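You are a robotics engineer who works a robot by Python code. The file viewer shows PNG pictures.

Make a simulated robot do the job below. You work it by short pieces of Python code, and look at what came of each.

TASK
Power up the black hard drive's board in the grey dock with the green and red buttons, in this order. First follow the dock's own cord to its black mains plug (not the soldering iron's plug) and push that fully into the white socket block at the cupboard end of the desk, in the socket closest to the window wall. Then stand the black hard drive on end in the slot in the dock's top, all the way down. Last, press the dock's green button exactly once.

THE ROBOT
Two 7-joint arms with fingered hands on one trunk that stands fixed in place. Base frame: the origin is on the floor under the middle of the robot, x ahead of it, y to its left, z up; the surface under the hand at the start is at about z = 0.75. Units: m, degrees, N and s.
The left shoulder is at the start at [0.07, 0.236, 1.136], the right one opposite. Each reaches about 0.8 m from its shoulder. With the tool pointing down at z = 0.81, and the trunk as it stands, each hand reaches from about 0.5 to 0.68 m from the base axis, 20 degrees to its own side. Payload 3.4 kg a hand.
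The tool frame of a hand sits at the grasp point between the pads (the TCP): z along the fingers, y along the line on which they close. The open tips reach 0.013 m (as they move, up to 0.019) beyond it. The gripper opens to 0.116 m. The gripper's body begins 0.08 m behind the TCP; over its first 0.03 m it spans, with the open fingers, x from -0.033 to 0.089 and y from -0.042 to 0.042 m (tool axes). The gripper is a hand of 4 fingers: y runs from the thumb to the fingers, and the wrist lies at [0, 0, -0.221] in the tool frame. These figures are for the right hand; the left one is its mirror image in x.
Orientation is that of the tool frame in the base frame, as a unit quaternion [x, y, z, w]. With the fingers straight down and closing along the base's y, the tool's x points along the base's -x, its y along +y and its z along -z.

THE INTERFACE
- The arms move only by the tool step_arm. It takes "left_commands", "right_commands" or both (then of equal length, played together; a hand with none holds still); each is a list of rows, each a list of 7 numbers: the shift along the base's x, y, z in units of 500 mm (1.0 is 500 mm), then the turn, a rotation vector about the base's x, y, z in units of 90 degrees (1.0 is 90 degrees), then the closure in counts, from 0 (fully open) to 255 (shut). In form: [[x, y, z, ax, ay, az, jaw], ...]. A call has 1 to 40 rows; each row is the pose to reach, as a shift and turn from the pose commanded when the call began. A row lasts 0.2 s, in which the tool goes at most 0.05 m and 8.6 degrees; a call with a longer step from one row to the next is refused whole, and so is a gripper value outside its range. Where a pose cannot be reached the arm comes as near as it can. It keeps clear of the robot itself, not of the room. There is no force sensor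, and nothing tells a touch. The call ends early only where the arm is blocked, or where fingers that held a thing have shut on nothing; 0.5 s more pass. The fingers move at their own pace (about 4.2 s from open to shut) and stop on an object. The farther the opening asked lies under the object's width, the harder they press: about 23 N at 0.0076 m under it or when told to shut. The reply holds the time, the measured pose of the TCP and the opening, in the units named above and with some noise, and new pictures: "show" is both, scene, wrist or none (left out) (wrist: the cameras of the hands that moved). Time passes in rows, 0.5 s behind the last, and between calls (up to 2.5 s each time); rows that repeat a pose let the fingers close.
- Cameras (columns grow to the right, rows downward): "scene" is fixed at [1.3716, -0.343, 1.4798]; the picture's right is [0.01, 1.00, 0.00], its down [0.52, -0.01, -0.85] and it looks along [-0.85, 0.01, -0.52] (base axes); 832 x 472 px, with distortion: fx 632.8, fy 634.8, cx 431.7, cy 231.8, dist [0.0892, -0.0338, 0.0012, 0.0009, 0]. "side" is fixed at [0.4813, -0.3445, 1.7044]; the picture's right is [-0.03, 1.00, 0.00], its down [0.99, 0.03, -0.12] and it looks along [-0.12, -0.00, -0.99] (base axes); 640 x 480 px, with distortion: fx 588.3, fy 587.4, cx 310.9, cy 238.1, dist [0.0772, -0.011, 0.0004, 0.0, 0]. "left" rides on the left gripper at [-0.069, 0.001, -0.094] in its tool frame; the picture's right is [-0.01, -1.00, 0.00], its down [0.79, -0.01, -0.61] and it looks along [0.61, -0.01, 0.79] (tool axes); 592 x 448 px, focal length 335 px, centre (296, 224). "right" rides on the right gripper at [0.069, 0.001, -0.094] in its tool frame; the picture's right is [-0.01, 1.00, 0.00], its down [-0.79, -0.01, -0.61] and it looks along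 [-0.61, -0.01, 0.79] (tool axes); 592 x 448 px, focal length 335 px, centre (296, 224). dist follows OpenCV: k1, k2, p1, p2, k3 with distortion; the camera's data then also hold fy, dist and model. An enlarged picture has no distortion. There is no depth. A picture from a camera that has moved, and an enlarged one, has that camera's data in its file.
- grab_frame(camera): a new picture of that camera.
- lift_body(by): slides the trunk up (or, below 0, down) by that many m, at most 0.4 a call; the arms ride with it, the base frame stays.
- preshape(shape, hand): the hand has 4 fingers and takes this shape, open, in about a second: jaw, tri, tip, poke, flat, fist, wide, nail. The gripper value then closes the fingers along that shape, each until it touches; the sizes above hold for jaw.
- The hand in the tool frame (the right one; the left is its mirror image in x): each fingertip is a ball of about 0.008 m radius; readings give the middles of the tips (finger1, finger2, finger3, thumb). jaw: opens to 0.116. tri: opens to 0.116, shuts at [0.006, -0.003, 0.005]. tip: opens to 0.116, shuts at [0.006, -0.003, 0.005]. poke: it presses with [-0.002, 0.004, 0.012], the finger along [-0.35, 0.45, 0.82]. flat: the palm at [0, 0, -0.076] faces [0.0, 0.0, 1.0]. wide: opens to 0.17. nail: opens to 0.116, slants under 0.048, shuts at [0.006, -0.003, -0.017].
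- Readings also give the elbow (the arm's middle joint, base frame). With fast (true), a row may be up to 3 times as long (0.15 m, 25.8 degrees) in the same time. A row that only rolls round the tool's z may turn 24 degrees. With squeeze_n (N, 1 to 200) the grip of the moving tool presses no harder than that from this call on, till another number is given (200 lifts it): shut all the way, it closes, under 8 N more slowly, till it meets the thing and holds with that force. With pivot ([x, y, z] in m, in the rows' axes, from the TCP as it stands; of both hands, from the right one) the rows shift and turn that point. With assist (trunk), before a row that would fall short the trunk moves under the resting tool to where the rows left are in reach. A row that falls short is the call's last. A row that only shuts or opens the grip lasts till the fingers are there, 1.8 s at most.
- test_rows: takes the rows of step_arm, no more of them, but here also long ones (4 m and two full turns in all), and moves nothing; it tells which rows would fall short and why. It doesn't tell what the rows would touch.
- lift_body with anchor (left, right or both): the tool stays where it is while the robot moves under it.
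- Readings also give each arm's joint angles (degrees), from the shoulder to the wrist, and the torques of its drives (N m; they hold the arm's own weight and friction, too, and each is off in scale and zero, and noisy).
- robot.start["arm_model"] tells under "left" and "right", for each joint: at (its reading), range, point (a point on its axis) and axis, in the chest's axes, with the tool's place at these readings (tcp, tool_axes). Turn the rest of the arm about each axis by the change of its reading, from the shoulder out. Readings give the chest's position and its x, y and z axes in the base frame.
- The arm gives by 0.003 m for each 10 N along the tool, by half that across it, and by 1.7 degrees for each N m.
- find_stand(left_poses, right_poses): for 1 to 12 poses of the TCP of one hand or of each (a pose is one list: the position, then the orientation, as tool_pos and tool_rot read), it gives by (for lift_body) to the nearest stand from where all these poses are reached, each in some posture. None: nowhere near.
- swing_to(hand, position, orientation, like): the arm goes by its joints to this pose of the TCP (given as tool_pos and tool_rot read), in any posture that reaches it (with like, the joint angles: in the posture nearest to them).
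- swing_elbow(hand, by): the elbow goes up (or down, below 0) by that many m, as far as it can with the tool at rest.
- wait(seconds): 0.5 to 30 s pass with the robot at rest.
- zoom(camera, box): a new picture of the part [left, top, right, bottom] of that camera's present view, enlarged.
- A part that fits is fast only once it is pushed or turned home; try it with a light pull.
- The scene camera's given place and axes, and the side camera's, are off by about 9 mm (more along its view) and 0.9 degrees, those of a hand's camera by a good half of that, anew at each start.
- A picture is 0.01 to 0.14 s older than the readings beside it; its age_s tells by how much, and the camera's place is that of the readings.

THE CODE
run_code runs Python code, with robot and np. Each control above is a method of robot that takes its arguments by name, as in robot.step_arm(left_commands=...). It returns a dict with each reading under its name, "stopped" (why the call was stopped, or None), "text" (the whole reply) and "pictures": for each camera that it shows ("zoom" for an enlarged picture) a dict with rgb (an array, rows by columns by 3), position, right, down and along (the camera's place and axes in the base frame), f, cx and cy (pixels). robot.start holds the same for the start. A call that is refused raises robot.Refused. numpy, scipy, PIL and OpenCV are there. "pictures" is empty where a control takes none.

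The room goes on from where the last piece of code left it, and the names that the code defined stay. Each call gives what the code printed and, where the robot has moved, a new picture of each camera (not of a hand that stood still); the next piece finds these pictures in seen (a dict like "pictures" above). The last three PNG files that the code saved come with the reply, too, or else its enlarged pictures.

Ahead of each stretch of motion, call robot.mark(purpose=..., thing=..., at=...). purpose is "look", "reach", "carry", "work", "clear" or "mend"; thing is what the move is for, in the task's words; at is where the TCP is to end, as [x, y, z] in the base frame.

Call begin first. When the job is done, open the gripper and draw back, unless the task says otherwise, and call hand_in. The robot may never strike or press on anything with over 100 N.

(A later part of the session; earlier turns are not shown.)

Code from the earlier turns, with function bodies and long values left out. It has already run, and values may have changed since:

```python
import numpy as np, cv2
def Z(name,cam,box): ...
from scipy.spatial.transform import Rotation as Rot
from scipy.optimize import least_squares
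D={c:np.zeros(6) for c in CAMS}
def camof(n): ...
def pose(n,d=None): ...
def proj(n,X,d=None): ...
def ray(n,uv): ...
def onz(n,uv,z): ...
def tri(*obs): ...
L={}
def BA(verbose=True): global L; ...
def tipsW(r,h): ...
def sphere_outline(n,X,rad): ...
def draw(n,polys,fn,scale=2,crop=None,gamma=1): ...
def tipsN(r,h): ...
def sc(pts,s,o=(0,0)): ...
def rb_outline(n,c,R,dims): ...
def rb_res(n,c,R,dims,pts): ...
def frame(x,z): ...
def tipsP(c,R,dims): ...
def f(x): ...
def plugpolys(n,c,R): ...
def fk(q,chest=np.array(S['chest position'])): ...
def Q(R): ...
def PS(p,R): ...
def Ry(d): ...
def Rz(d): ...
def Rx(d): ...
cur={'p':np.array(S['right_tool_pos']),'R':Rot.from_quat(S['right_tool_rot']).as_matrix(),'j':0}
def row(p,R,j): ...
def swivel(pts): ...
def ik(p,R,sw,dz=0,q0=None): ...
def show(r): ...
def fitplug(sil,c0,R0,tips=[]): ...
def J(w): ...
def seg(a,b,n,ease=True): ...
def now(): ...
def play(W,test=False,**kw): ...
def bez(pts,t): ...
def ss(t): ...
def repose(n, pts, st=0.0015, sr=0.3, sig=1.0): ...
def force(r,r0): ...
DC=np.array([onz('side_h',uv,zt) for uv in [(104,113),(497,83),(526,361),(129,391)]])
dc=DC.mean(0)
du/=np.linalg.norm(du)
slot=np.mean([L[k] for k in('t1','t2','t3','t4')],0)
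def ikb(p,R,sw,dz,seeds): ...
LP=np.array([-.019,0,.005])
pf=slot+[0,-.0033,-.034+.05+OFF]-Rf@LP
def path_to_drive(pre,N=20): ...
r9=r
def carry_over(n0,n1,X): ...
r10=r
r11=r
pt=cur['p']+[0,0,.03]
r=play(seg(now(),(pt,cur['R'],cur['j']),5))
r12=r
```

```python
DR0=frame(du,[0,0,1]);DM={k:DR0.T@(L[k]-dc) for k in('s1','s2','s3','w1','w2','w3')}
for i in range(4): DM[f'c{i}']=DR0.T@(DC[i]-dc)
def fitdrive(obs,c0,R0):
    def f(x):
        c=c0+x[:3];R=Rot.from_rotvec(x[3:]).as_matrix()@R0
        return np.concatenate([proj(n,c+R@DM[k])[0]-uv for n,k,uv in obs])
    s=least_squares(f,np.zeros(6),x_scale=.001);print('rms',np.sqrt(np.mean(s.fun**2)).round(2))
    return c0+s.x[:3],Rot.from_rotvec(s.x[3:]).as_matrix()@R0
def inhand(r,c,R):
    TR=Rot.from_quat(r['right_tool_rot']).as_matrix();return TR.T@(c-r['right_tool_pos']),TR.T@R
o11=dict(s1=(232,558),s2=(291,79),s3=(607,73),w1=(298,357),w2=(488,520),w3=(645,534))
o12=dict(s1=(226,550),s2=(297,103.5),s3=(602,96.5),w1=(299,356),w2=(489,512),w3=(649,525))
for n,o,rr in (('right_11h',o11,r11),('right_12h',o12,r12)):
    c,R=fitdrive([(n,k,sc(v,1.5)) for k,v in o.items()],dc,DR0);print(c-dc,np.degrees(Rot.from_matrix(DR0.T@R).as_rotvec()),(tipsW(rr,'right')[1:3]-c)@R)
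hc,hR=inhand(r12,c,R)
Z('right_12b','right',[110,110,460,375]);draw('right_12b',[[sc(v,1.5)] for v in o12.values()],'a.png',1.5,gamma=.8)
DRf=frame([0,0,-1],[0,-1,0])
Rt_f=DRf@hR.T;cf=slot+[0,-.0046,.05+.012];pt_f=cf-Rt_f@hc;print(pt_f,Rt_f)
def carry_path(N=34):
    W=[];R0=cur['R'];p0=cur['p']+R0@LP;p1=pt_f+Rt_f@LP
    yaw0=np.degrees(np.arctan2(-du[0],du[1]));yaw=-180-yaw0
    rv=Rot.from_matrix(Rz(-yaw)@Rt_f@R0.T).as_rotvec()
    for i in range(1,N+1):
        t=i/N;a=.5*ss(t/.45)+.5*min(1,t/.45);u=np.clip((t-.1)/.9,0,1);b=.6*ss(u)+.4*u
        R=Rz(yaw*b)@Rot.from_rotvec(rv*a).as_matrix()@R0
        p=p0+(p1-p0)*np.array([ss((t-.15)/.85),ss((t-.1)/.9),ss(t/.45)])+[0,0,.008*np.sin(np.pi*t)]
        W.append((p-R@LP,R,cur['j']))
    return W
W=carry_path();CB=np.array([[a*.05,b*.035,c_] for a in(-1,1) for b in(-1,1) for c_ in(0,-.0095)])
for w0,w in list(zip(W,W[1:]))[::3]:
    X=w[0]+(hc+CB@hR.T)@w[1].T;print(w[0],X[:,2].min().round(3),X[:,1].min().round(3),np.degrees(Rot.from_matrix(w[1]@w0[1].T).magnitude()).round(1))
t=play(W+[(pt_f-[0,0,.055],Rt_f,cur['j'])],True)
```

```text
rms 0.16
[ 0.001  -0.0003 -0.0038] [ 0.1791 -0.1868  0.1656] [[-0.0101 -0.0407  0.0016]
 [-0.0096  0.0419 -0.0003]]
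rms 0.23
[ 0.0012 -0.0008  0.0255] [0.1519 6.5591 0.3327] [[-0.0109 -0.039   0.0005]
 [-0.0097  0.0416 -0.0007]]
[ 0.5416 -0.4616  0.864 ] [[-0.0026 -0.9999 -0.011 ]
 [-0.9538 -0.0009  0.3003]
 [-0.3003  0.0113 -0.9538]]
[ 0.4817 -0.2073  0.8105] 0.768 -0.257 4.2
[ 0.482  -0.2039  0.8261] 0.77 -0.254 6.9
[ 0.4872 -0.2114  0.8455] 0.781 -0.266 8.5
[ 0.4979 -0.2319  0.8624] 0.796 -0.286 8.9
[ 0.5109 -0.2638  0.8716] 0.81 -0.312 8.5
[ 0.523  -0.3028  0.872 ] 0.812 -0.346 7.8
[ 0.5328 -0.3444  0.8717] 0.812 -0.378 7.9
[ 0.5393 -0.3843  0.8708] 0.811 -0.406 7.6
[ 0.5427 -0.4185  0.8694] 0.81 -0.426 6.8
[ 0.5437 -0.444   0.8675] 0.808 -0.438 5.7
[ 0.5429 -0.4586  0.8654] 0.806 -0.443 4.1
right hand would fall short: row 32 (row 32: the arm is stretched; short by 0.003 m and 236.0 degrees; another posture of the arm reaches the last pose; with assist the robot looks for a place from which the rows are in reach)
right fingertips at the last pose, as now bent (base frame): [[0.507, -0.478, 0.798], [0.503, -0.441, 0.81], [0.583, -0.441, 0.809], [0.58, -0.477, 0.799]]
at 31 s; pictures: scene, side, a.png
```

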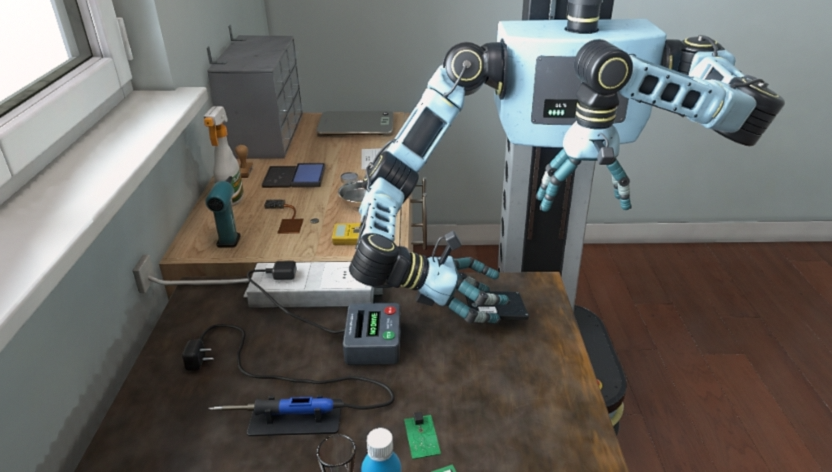

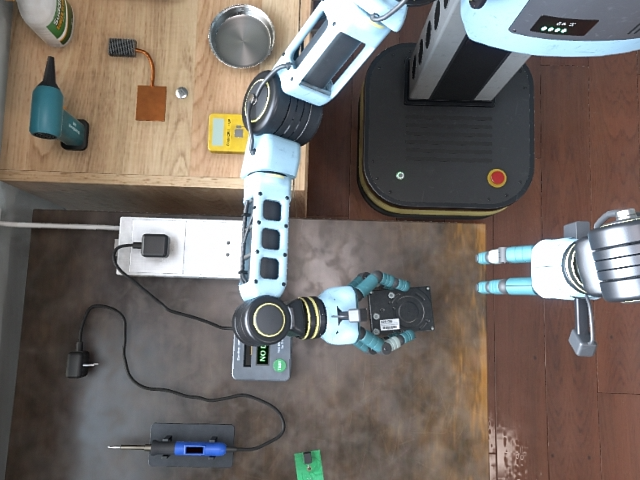

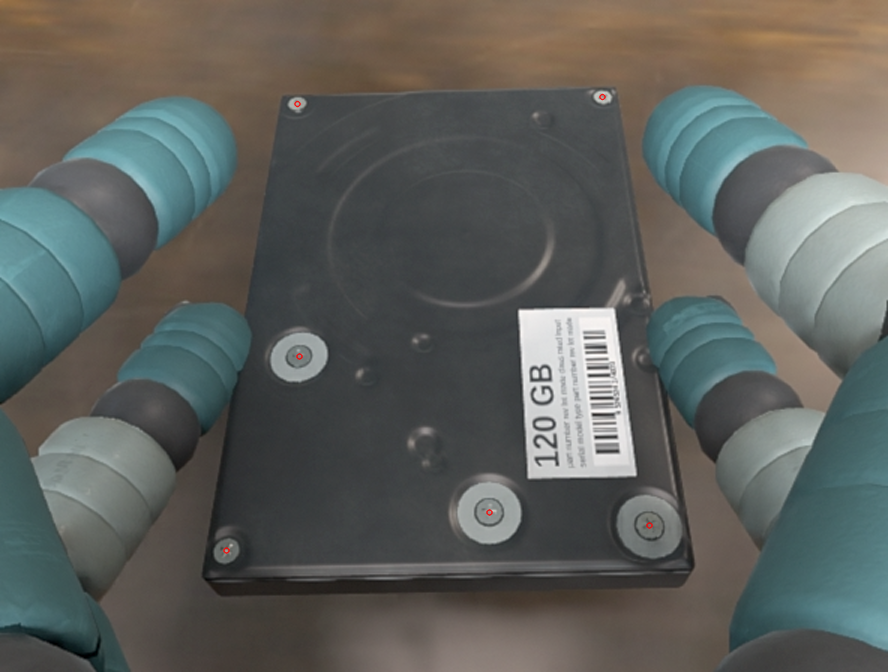

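```python
def rows_of(W):
    rows=[row(*w) for w in W];prev=np.zeros(3)
    for r_ in rows:
        v=np.array(r_[3:6]);m=np.linalg.norm(v)
        if m>1e-6:
            alt=v*(m-4)/m
            if np.linalg.norm(alt-prev)<np.linalg.norm(v-prev): v=alt
        r_[3:6]=[float(a) for a in v];prev=v
    return rows
def play(W,test=False,**kw):
    rows=rows_of(W)
    if test: t=robot.test_rows(right_commands=rows);print(t['text']);return t
    r=robot.step_arm(right_commands=rows,**kw)
    cur.update(p=np.array(W[-1][0]),R=W[-1][1],j=W[-1][2]);show(r)
    if r['stopped']: print(r['text'])
    return r
W=carry_path(38)
t=play(W+[(pt_f-[0,0,.055],Rt_f,cur['j'])],True)
if 'every row is in reach' in t['text']:
    robot.mark(purpose='carry',thing='the black hard drive',at=[float(a) for a in pt_f])
    r=play(W);r13=r
```

```text
every row is in reach
right fingertips at the last pose, as now bent (base frame): [[0.507, -0.478, 0.798], [0.503, -0.441, 0.81], [0.583, -0.441, 0.809], [0.58, -0.477, 0.799]]
stopped None t 39.5
right_tool_pos [0.5431, -0.462, 0.8629]
right_gripper_width 0.0592
right_fingertips [[0.0188, 0.0361, 0.0052], [-0.0186, 0.0403, 0.0051], [-0.0196, -0.0403, 0.0057], [0.0179, -0.0372, 0.0041]]
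right_joint angles [83.6, 55.2, -76.4, 45.8, 98.8, -96.6, 171.5]
right_joint torques [10.21, 0.47, 4.67, 1.89, 0.14, -0.16, -0.09]
right_elbow [0.2499, -0.4462, 1.0624]
chest position [0.0028, -0.0019, 1.0756]
err mm [ 1.4858 -0.4345 -1.0673] deg [ 0.1706 -0.0599 -0.1238]
{"right joints allow a turn about the tool's z of": [0.0, -340.0]}
at 40 s; pictures: scene, right, side
```

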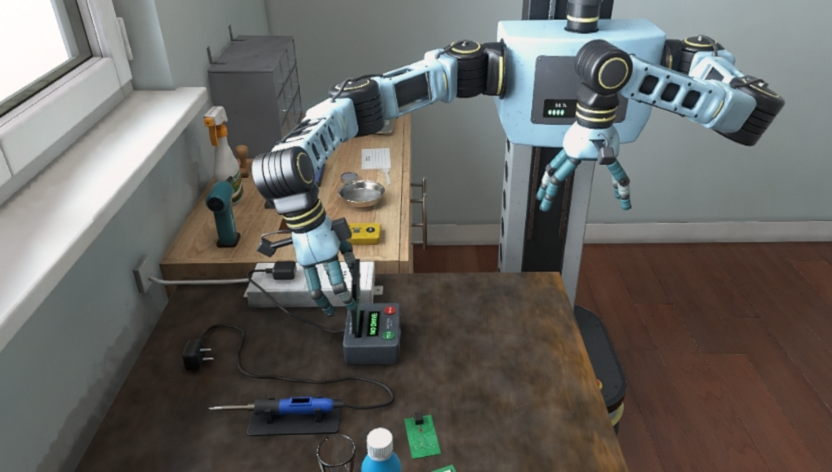

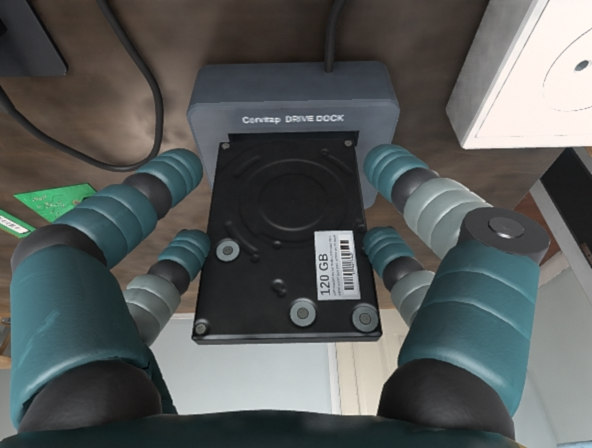

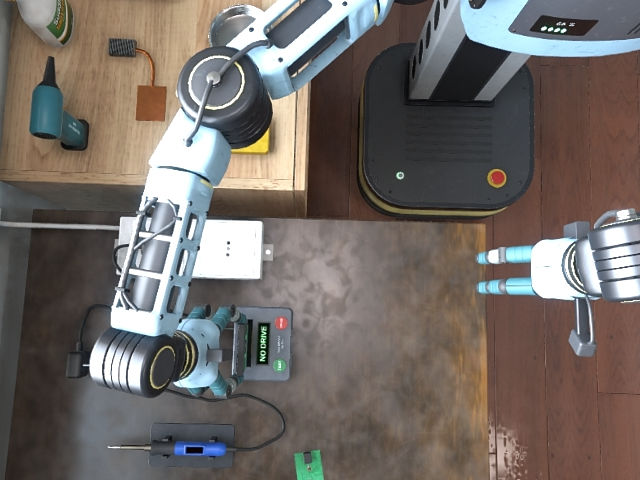

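```python
Z('right_13','right',[115,95,455,352]);Z('scene_13','scene',[275,250,445,346]);Z('side_13','side',[195,298,315,388])
for n,fn,s_ in (('right_13','a.png',2),('scene_13','b.png',3),('side_13','c.png',2)):
    draw(n,[proj(n,L[k]) for k in('t1','t2','t3','t4')],fn,s_,gamma=.55,crop=[250,0,600,474] if n=='scene_13' else None)
```

```text
at 40 s; pictures: a.png, b.png, c.png
```

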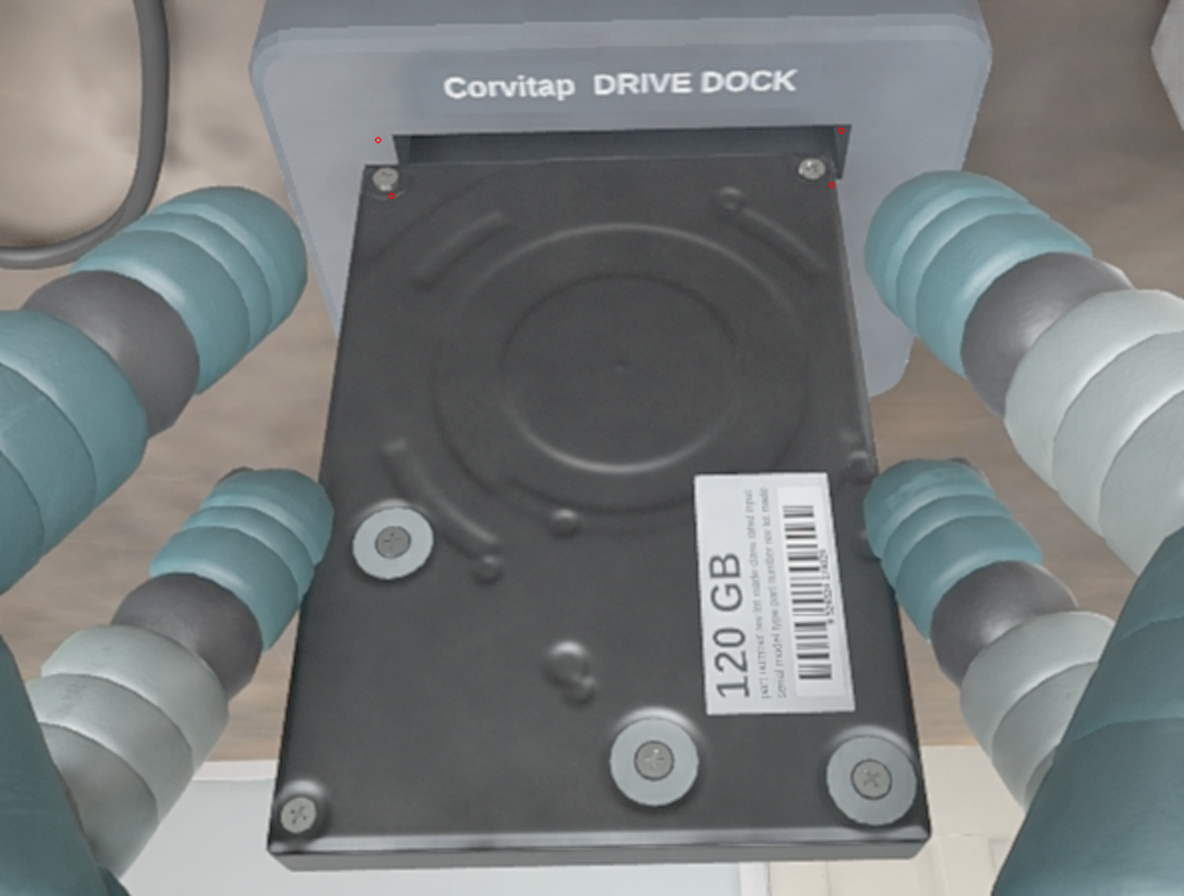

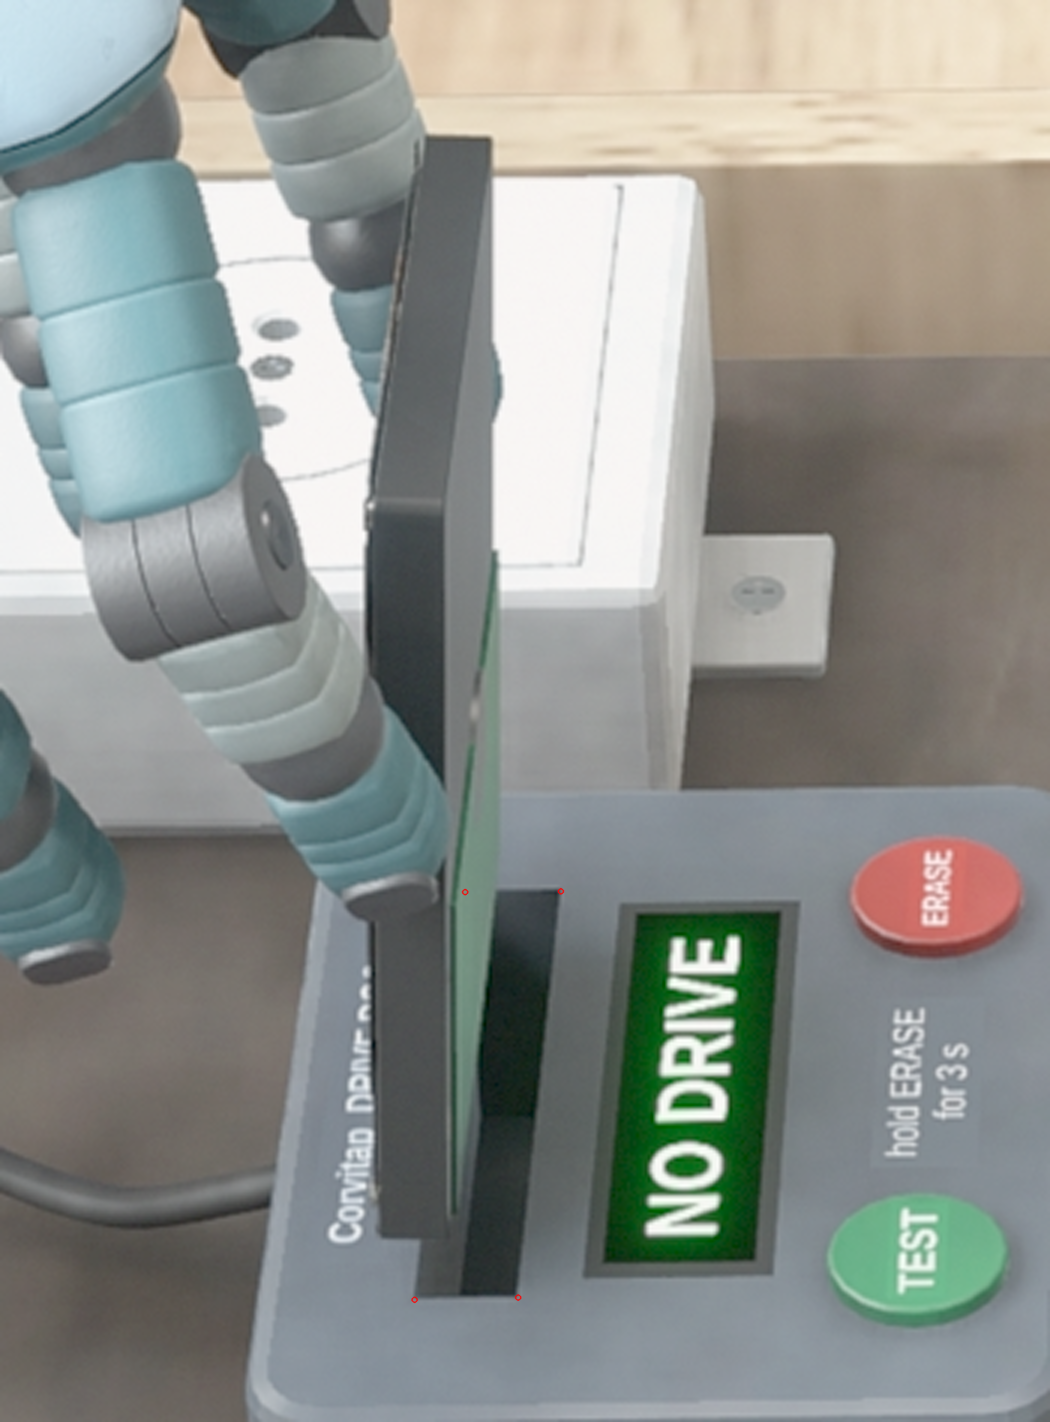

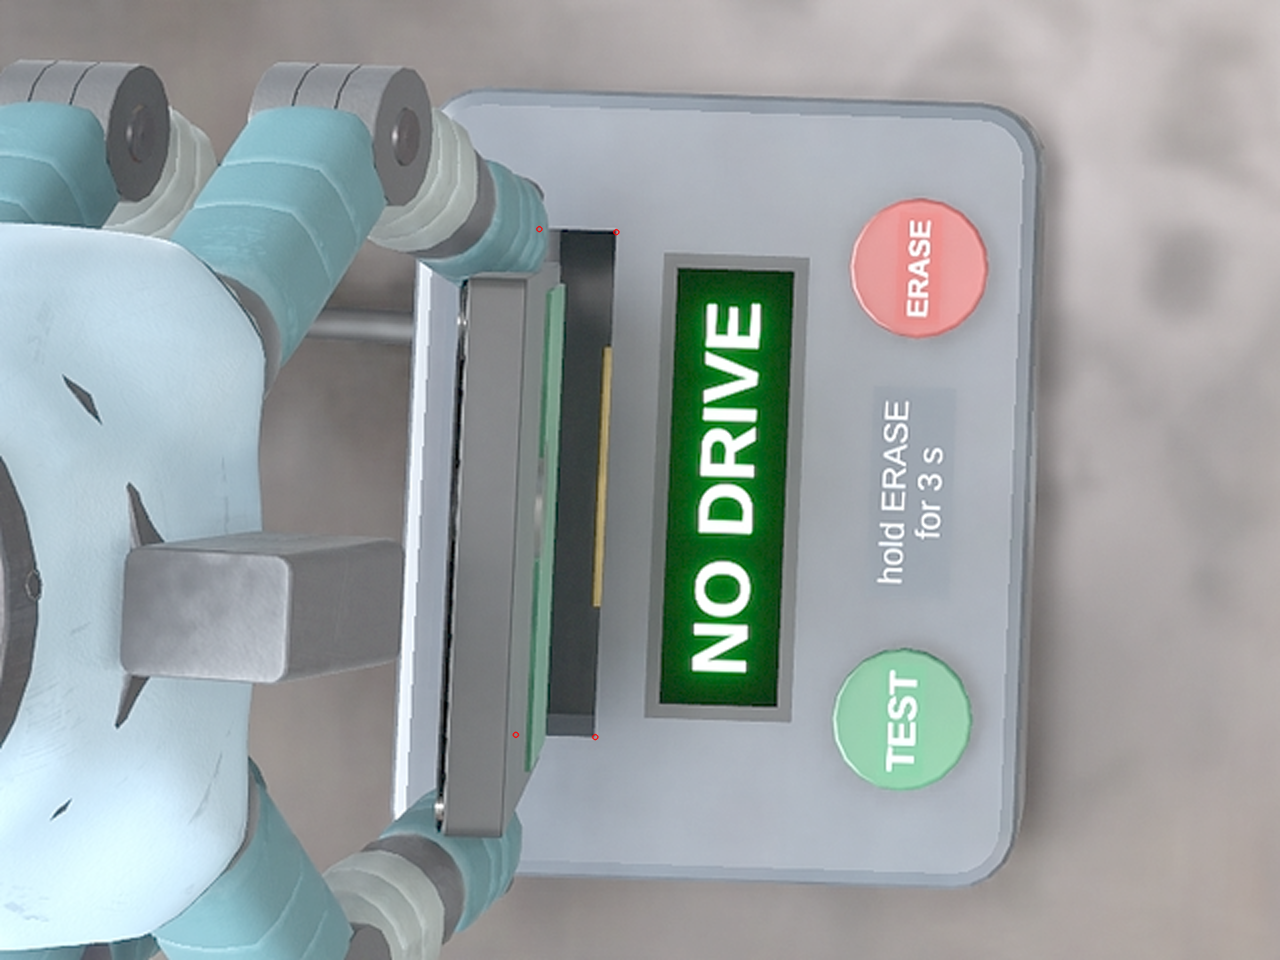

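```python
for i in range(4): DM[f'b{i}']=DM[f'c{i}']+[0,0,-.0082]
def fitjoint(obs,hn,hobs,hl,c0,R0):
    d0=D['right']
    def f(x):
        c=c0+x[:3];R=Rot.from_rotvec(x[3:6]).as_matrix()@R0
        return np.concatenate([proj(n,c+R@DM[k])[0]-uv for n,k,uv in obs]+[proj(hn,c+R@DM[k],d0+x[6:])[0]-uv for k,uv in hobs]+[proj(hn,L[k],d0+x[6:])[0]-uv for k,uv in hl]+[x[6:9]/.004,x[9:]/.01])
    s=least_squares(f,np.zeros(12),x_scale=.001);print('res',s.fun.round(1))
    return c0+s.x[:3],Rot.from_rotvec(s.x[3:6]).as_matrix()@R0
ob=[('scene_13',k,sc(v,3,(250,0))) for k,v in dict(b0=(443,503),c0=(372,502),b3=(491,138),c3=(425,136),b1=(448,1238),c1=(379,1237)).items()]+[('side_13',k,sc(v,2)) for k,v in dict(b3=(526,279),c3=(467,278),b0=(502,836),c0=(442,834),b2=(560,263)).items()]
c13,R13=fitjoint(ob,'right_13',[(k,sc(v,2)) for k,v in dict(s2=(386,179),s3=(811,168),w1=(393,541.5),w2=(654,761),w3=(871,779),s1=(298,814)).items()],[(k,sc(v,2)) for k,v in dict(t4=(392,135),t1=(851,124),t2=(842,178)).items()],cf,DRf)
END=np.array([.05,0,-.0045])
print(c13+R13@END-slot,np.degrees(Rot.from_matrix(R13@DRf.T).as_rotvec()))
for k,t_ in (('c1','t4'),('c2','t1')): print(c13+R13@DM[k]-L[t_])
```

```text
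res [ 1.6  0.3 -1.2 -0.2  1.4 -1.4 -1.5 -1.6  0.6  1.8 -1.5  1.4  1.3  0.1 -1.6 -0.3  1.4 -0.  -1.3  0.2  0.6  0.2  0.2 -0.   0.6  0.1 -0.   0.2 -0.5
 -0.4  0.1 -0.1  0.2  0.3 -0.5 -0.3  0.1 -0.1 -0.3  0.3 -0.3  0.3 -0.3  0.1 -0.4  0.1]
[ 0.0036 -0.0048  0.0099] [-3.3263  0.0661  0.0828]
[ 0.0025 -0.0035  0.0105]
[ 0.0047 -0.0038  0.0102]
at 40 s; pictures: none, as the robot has not moved
```

```python
for i in range(4): DM[f'c{i}'][2]=.0003;DM[f'b{i}']=DM[f'c{i}']+[0,0,-.009]
dR=DRf@R13.T;e13=c13+R13@END
err=np.array(r13['right_tool_pos'])-cur['p']
Rt=dR@cur['R'];pt=slot+[0,0,.002]+dR@(cur['p']-e13)+.5*err
W=seg(now(),(pt,Rt,cur['j']),4)
t=play(W+[(pt-[0,0,.045],Rt,cur['j'])],True)
if 'every row is in reach' in t['text']:
    robot.mark(purpose='carry',thing='the black hard drive',at=[float(a) for a in pt])
    r=play(W);r14=r
    Z('right_14','right',[115,95,455,352]);Z('scene_14','scene',[275,250,445,346]);Z('side_14','side',[195,298,315,388])
    for n,fn,s_ in (('right_14','a.png',2),('scene_14','b.png',3),('side_14','c.png',2)):
        draw(n,[proj(n,L[k]) for k in('t1','t2','t3','t4')] if n[0]=='s' else [],fn,s_,gamma=.55,crop=[250,0,600,474] if n=='scene_14' else None)
```

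```text
every row is in reach
right fingertips at the last pose, as now bent (base frame): [[0.504, -0.476, 0.798], [0.5, -0.44, 0.811], [0.58, -0.44, 0.81], [0.577, -0.475, 0.798]]
stopped None t 40.8
right_tool_pos [0.541, -0.4608, 0.8531]
right_gripper_width 0.0592
right_fingertips [[0.0188, 0.0361, 0.0052], [-0.0186, 0.0403, 0.0051], [-0.0196, -0.0403, 0.0057], [0.0179, -0.0372, 0.0041]]
right_joint angles [81.8, 54.4, -75.3, 42.2, 101.1, -96.9, 168.6]
right_joint torques [9.55, 0.64, 4.73, 1.47, 0.28, -0.22, -0.18]
right_elbow [0.2486, -0.4403, 1.0574]
chest position [0.0029, -0.0019, 1.0755]
err mm [ 2.32   -0.2321 -1.1473] deg [0.0555 0.2049 0.2241]
{"right joints allow a turn about the tool's z of": [0.0, -340.0]}
at 41 s; pictures: scene, right, side, a.png, b.png, c.png
```

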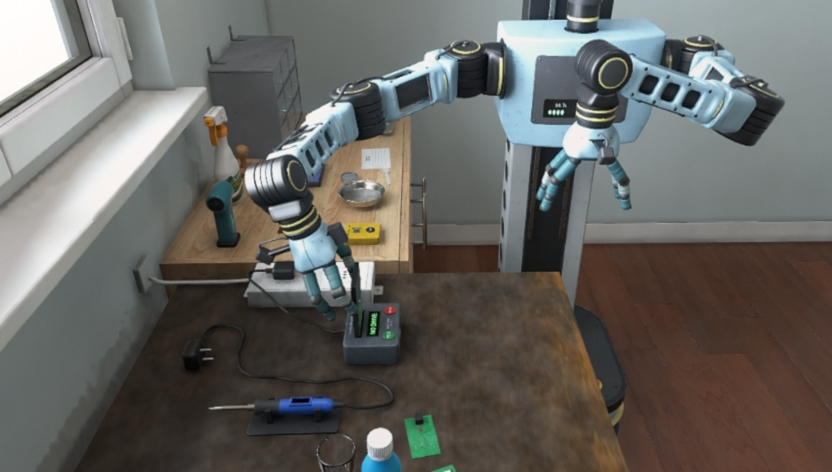

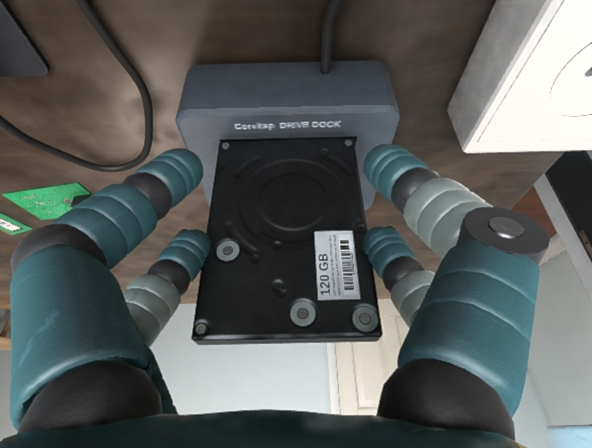

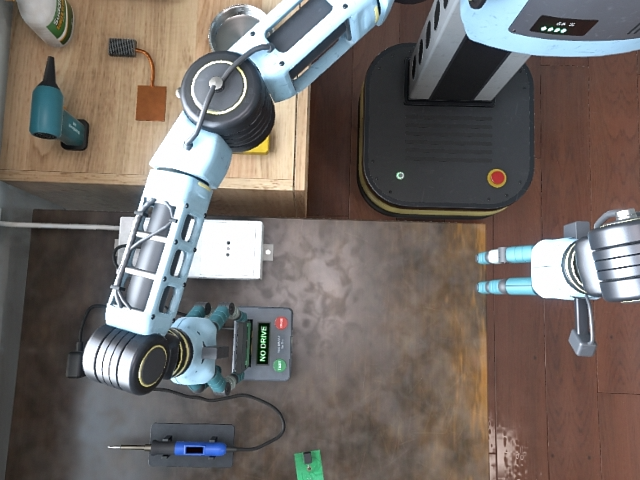

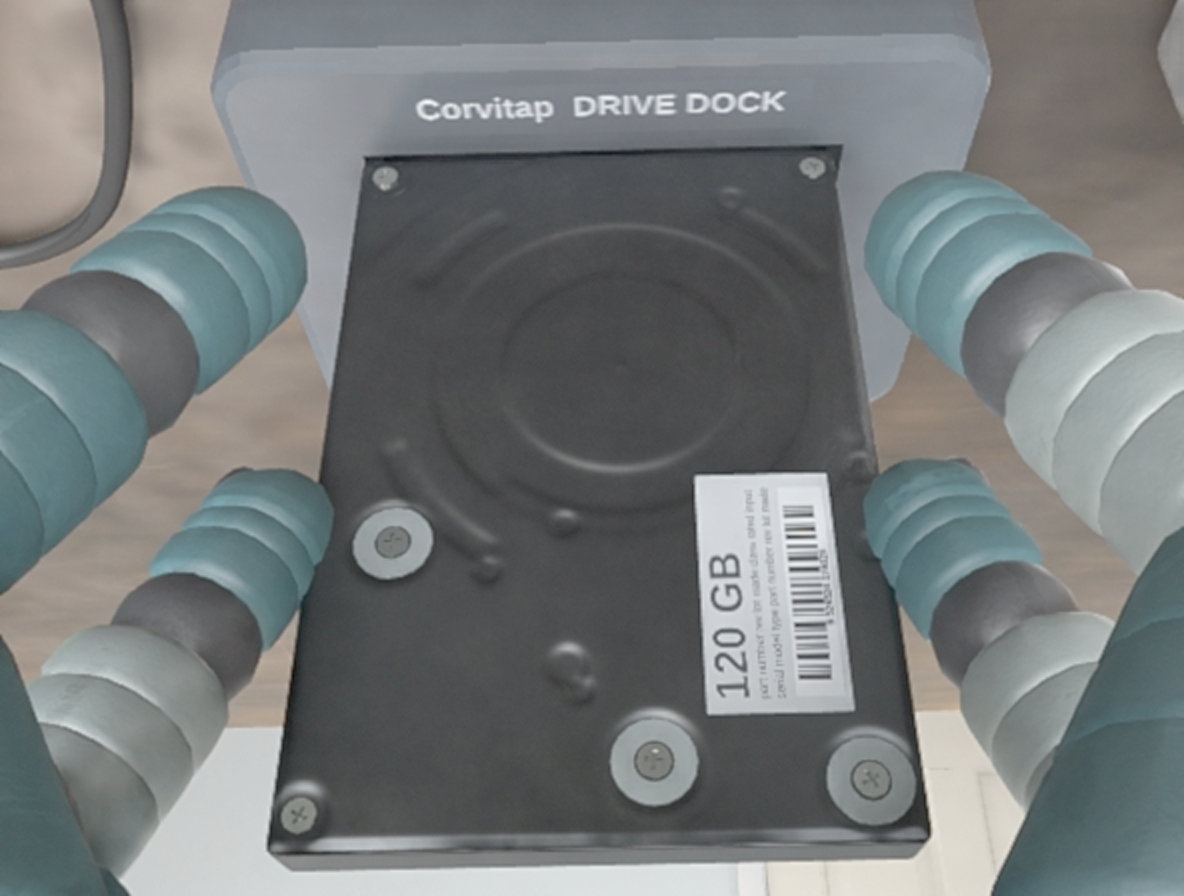

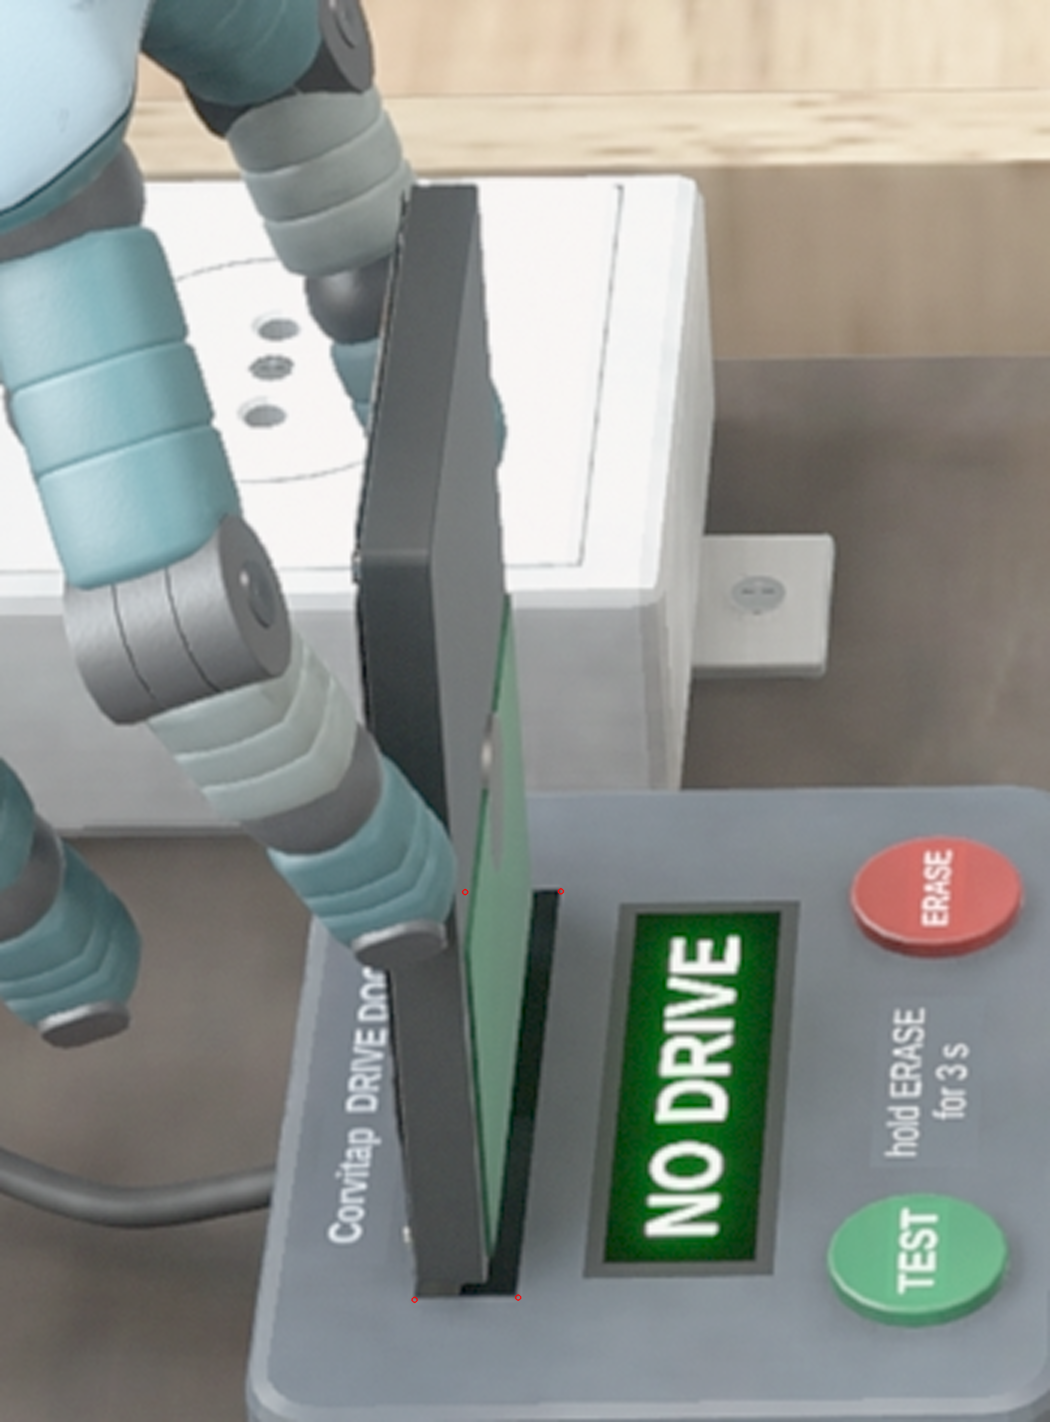

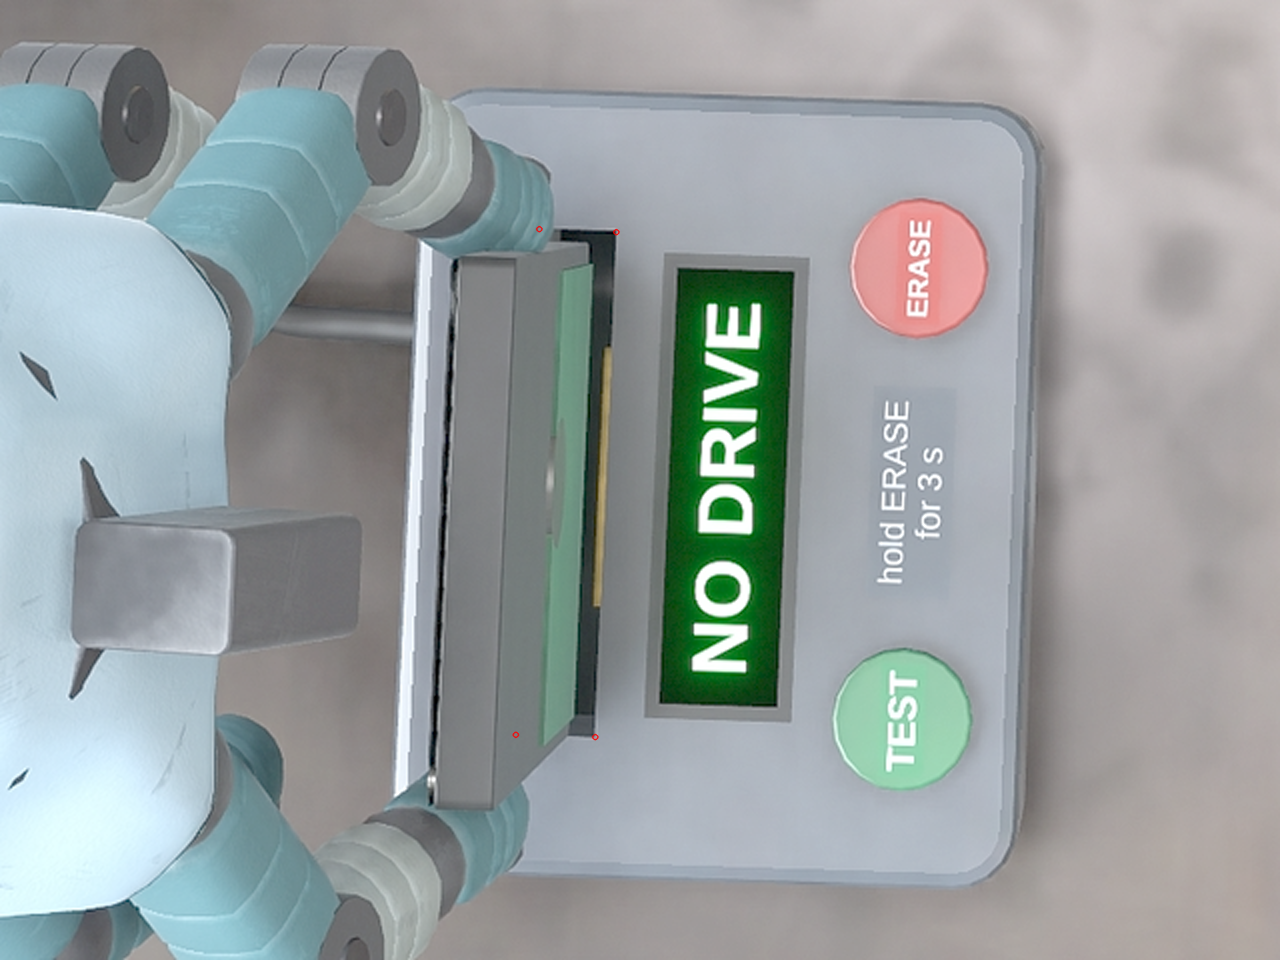

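```python
for i in range(4): DM[f'c{i}'][2]=-.0005;DM[f'b{i}']=DM[f'c{i}']+[0,0,-.0075]
ob=[('scene_14',k,sc(v,3,(250,0))) for k,v in dict(b0=(430,556),c0=(360,556),b3=(477,184),c3=(412,185),b1=(486,1283),c1=(417,1283)).items()]+[('side_14',k,sc(v,2)) for k,v in dict(b3=(517,257),c3=(459,257),b0=(493,809),c0=(435,807),b2=(588,242)).items()]
c14,R14=fitjoint(ob,'right_14',[(k,sc(v,2)) for k,v in dict(s2=(385.5,178),s3=(812,167),w1=(393,541.5),w2=(654,762),w3=(871,779.5),s1=(298,815)).items()],[(k,sc(v,2)) for k,v in dict(t4=(363,157),t1=(843,145)).items()],cf,DRf)
print(c14+R14@END-slot,np.degrees(Rot.from_matrix(R14@DRf.T).as_rotvec()))
for k,t_ in (('c1','t4'),('c2','t1'),('b1','t3'),('b2','t2')): print(c14+R14@DM[k]-L[t_])
```

```text
res [ 0.4 -0.2 -0.2  0.1  0.5 -0.5 -0.5 -0.6 -0.5  0.8 -0.3  1.2 -0.2  0.5 -0.3 -0.3  0.4 -0.2 -0.1 -0.   0.3  0.4  0.5  0.1  0.4  0.4  0.   0.3 -0.4
 -0.5  0.1  0.2  0.2  0.  -0.8 -0.4 -0.1 -0.2 -0.4  0.4 -0.2  0.3 -0.3  0.1]
[ 0.0007 -0.0015  0.0013] [-0.1753  0.3084  0.1496]
[-0.0004  0.0003  0.0015]
[ 0.0018 -0.0001  0.0015]
[-0.0004 -0.0036  0.0014]
[ 0.0017 -0.0037  0.0015]
at 41 s; pictures: none, as the robot has not moved
```

```python
p0=cur['p'].copy();Rt=cur['R'];j=cur['j']
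W=[(p0+np.array(d)/1000,Rt,j) for d in [(-.4,1.4,0),(-.4,1.5,-.7),(-.4,1.5,-2.5),(-.3,1.5,-5),(-.3,1.5,-8)]]
robot.mark(purpose='carry',thing='the black hard drive',at=[float(a) for a in p0+[-.0003,.0015,-.036]])
r=play(W);r15=r;print(force(r15,r14))
Z('right_15','right',[115,95,455,352]);Z('scene_15','scene',[275,250,445,346])
for n,fn,s_ in (('right_15','a.png',1.5),('scene_15','b.png',2)):
    draw(n,[],fn,s_,gamma=.55,crop=[250,0,600,474] if n[0]=='s' else None)
```

```text
stopped None t 42.3
right_tool_pos [0.5398, -0.4596, 0.8444]
right_gripper_width 0.0592
right_fingertips [[0.0188, 0.0361, 0.0052], [-0.0186, 0.0403, 0.0051], [-0.0196, -0.0403, 0.0057], [0.0179, -0.0372, 0.0041]]
right_joint angles [80.6, 54.9, -75.0, 43.5, 101.3, -95.9, 169.1]
right_joint torques [9.58, 1.18, 4.75, 1.52, 0.28, -0.07, -0.11]
right_elbow [0.2467, -0.4449, 1.0554]
chest position [0.0029, -0.0019, 1.0756]
err mm [ 1.42   -0.5321 -1.8473] deg [0.0555 0.2049 0.2241]
{"right joints allow a turn about the tool's z of": [0.0, -340.0]}
[-0.0905 -0.6841  0.2486]
at 42 s; pictures: scene, right, side, a.png, b.png
```

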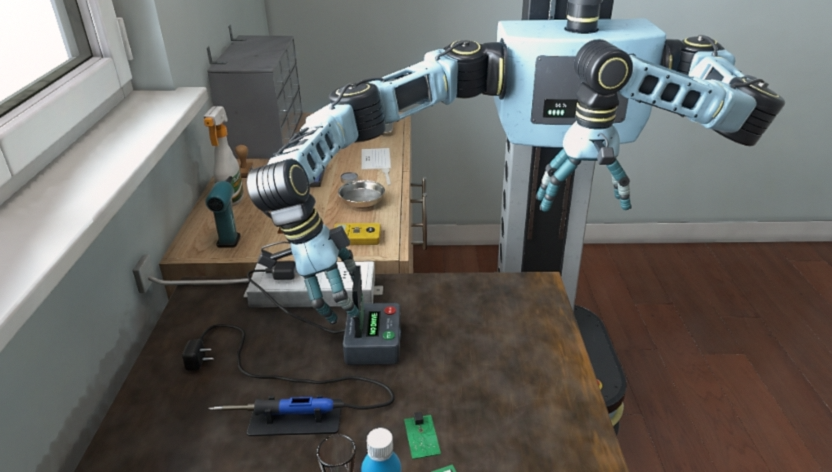

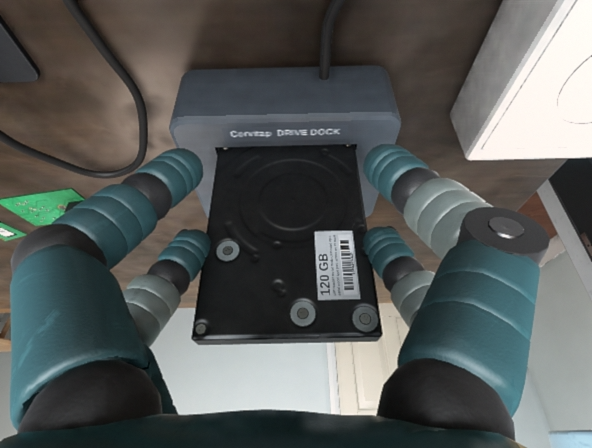

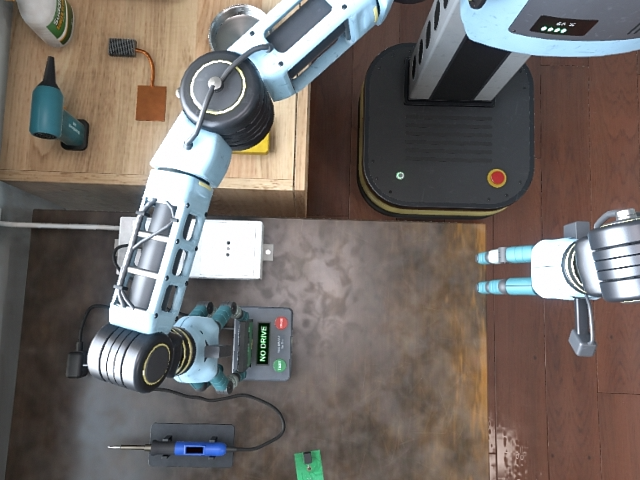

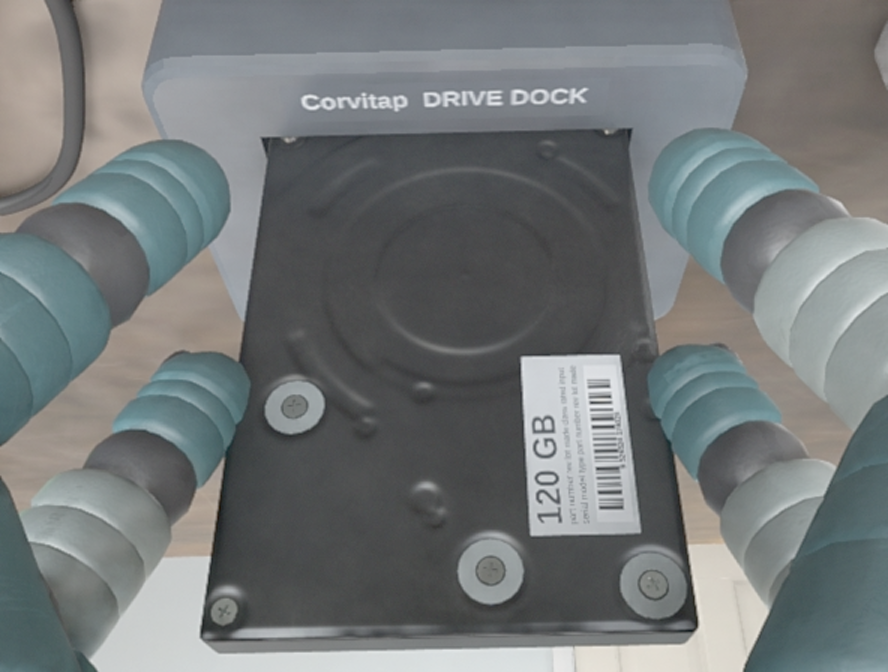

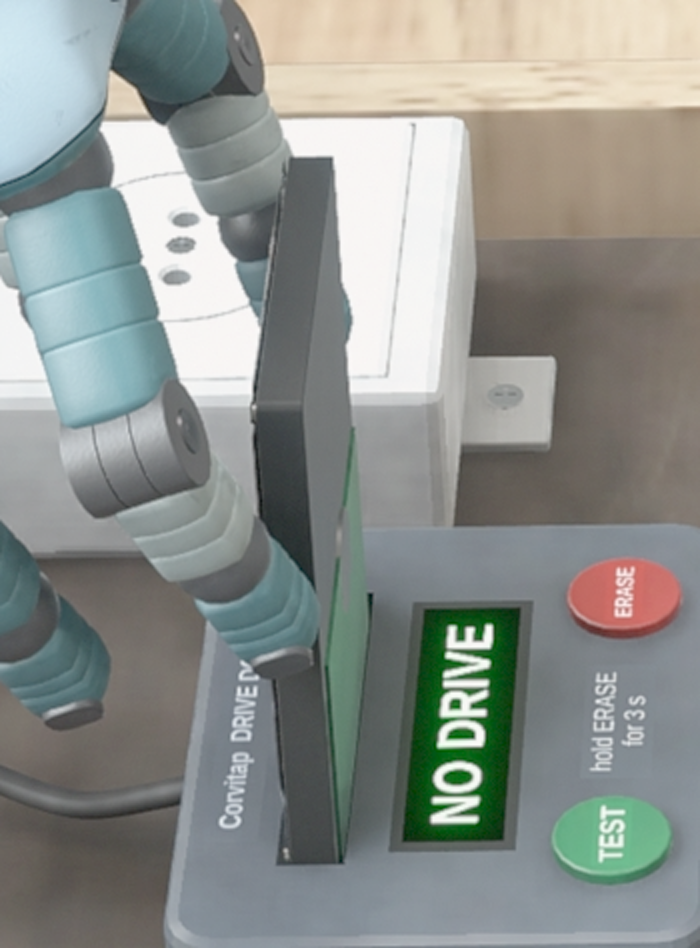

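```python
W=[(p0+np.array([-.2,1.4,-d])/1000,Rt,j) for d in (12,17,22,27,31,34,36.5,38.5)]
robot.mark(purpose='work',thing='the black hard drive',at=[float(a) for a in W[-1][0]])
r=play(W);r16=r;print(force(r16,r15))
Z('right_16','right',[115,95,455,352]);Z('scene_16','scene',[275,265,445,361])
for n,fn,s_ in (('right_16','a.png',1.5),('scene_16','b.png',3)):
    draw(n,[],fn,s_,gamma=.55,crop=[250,0,600,474] if n[0]=='s' else None)
```

```text
stopped None t 44.1
right_tool_pos [0.5407, -0.4589, 0.8168]
right_gripper_width 0.059
right_fingertips [[0.0188, 0.0361, 0.0052], [-0.0186, 0.0403, 0.0051], [-0.0196, -0.0403, 0.0057], [0.0179, -0.0372, 0.0041]]
right_joint angles [77.3, 53.4, -74.5, 40.9, 101.4, -93.0, 166.7]
right_joint torques [7.97, 0.98, 3.62, 1.21, -0.08, -0.13, -0.19]
right_elbow [0.2553, -0.4392, 1.0436]
chest position [0.0023, -0.0015, 1.0757]
err mm [2.22   0.2679 1.0527] deg [0.0545 0.0748 0.0354]
{"right joints allow a turn about the tool's z of": [0.0, -340.0]}
[-0.2847 -0.0529 -3.5578]
at 44 s; pictures: scene, right, side, a.png, b.png
```

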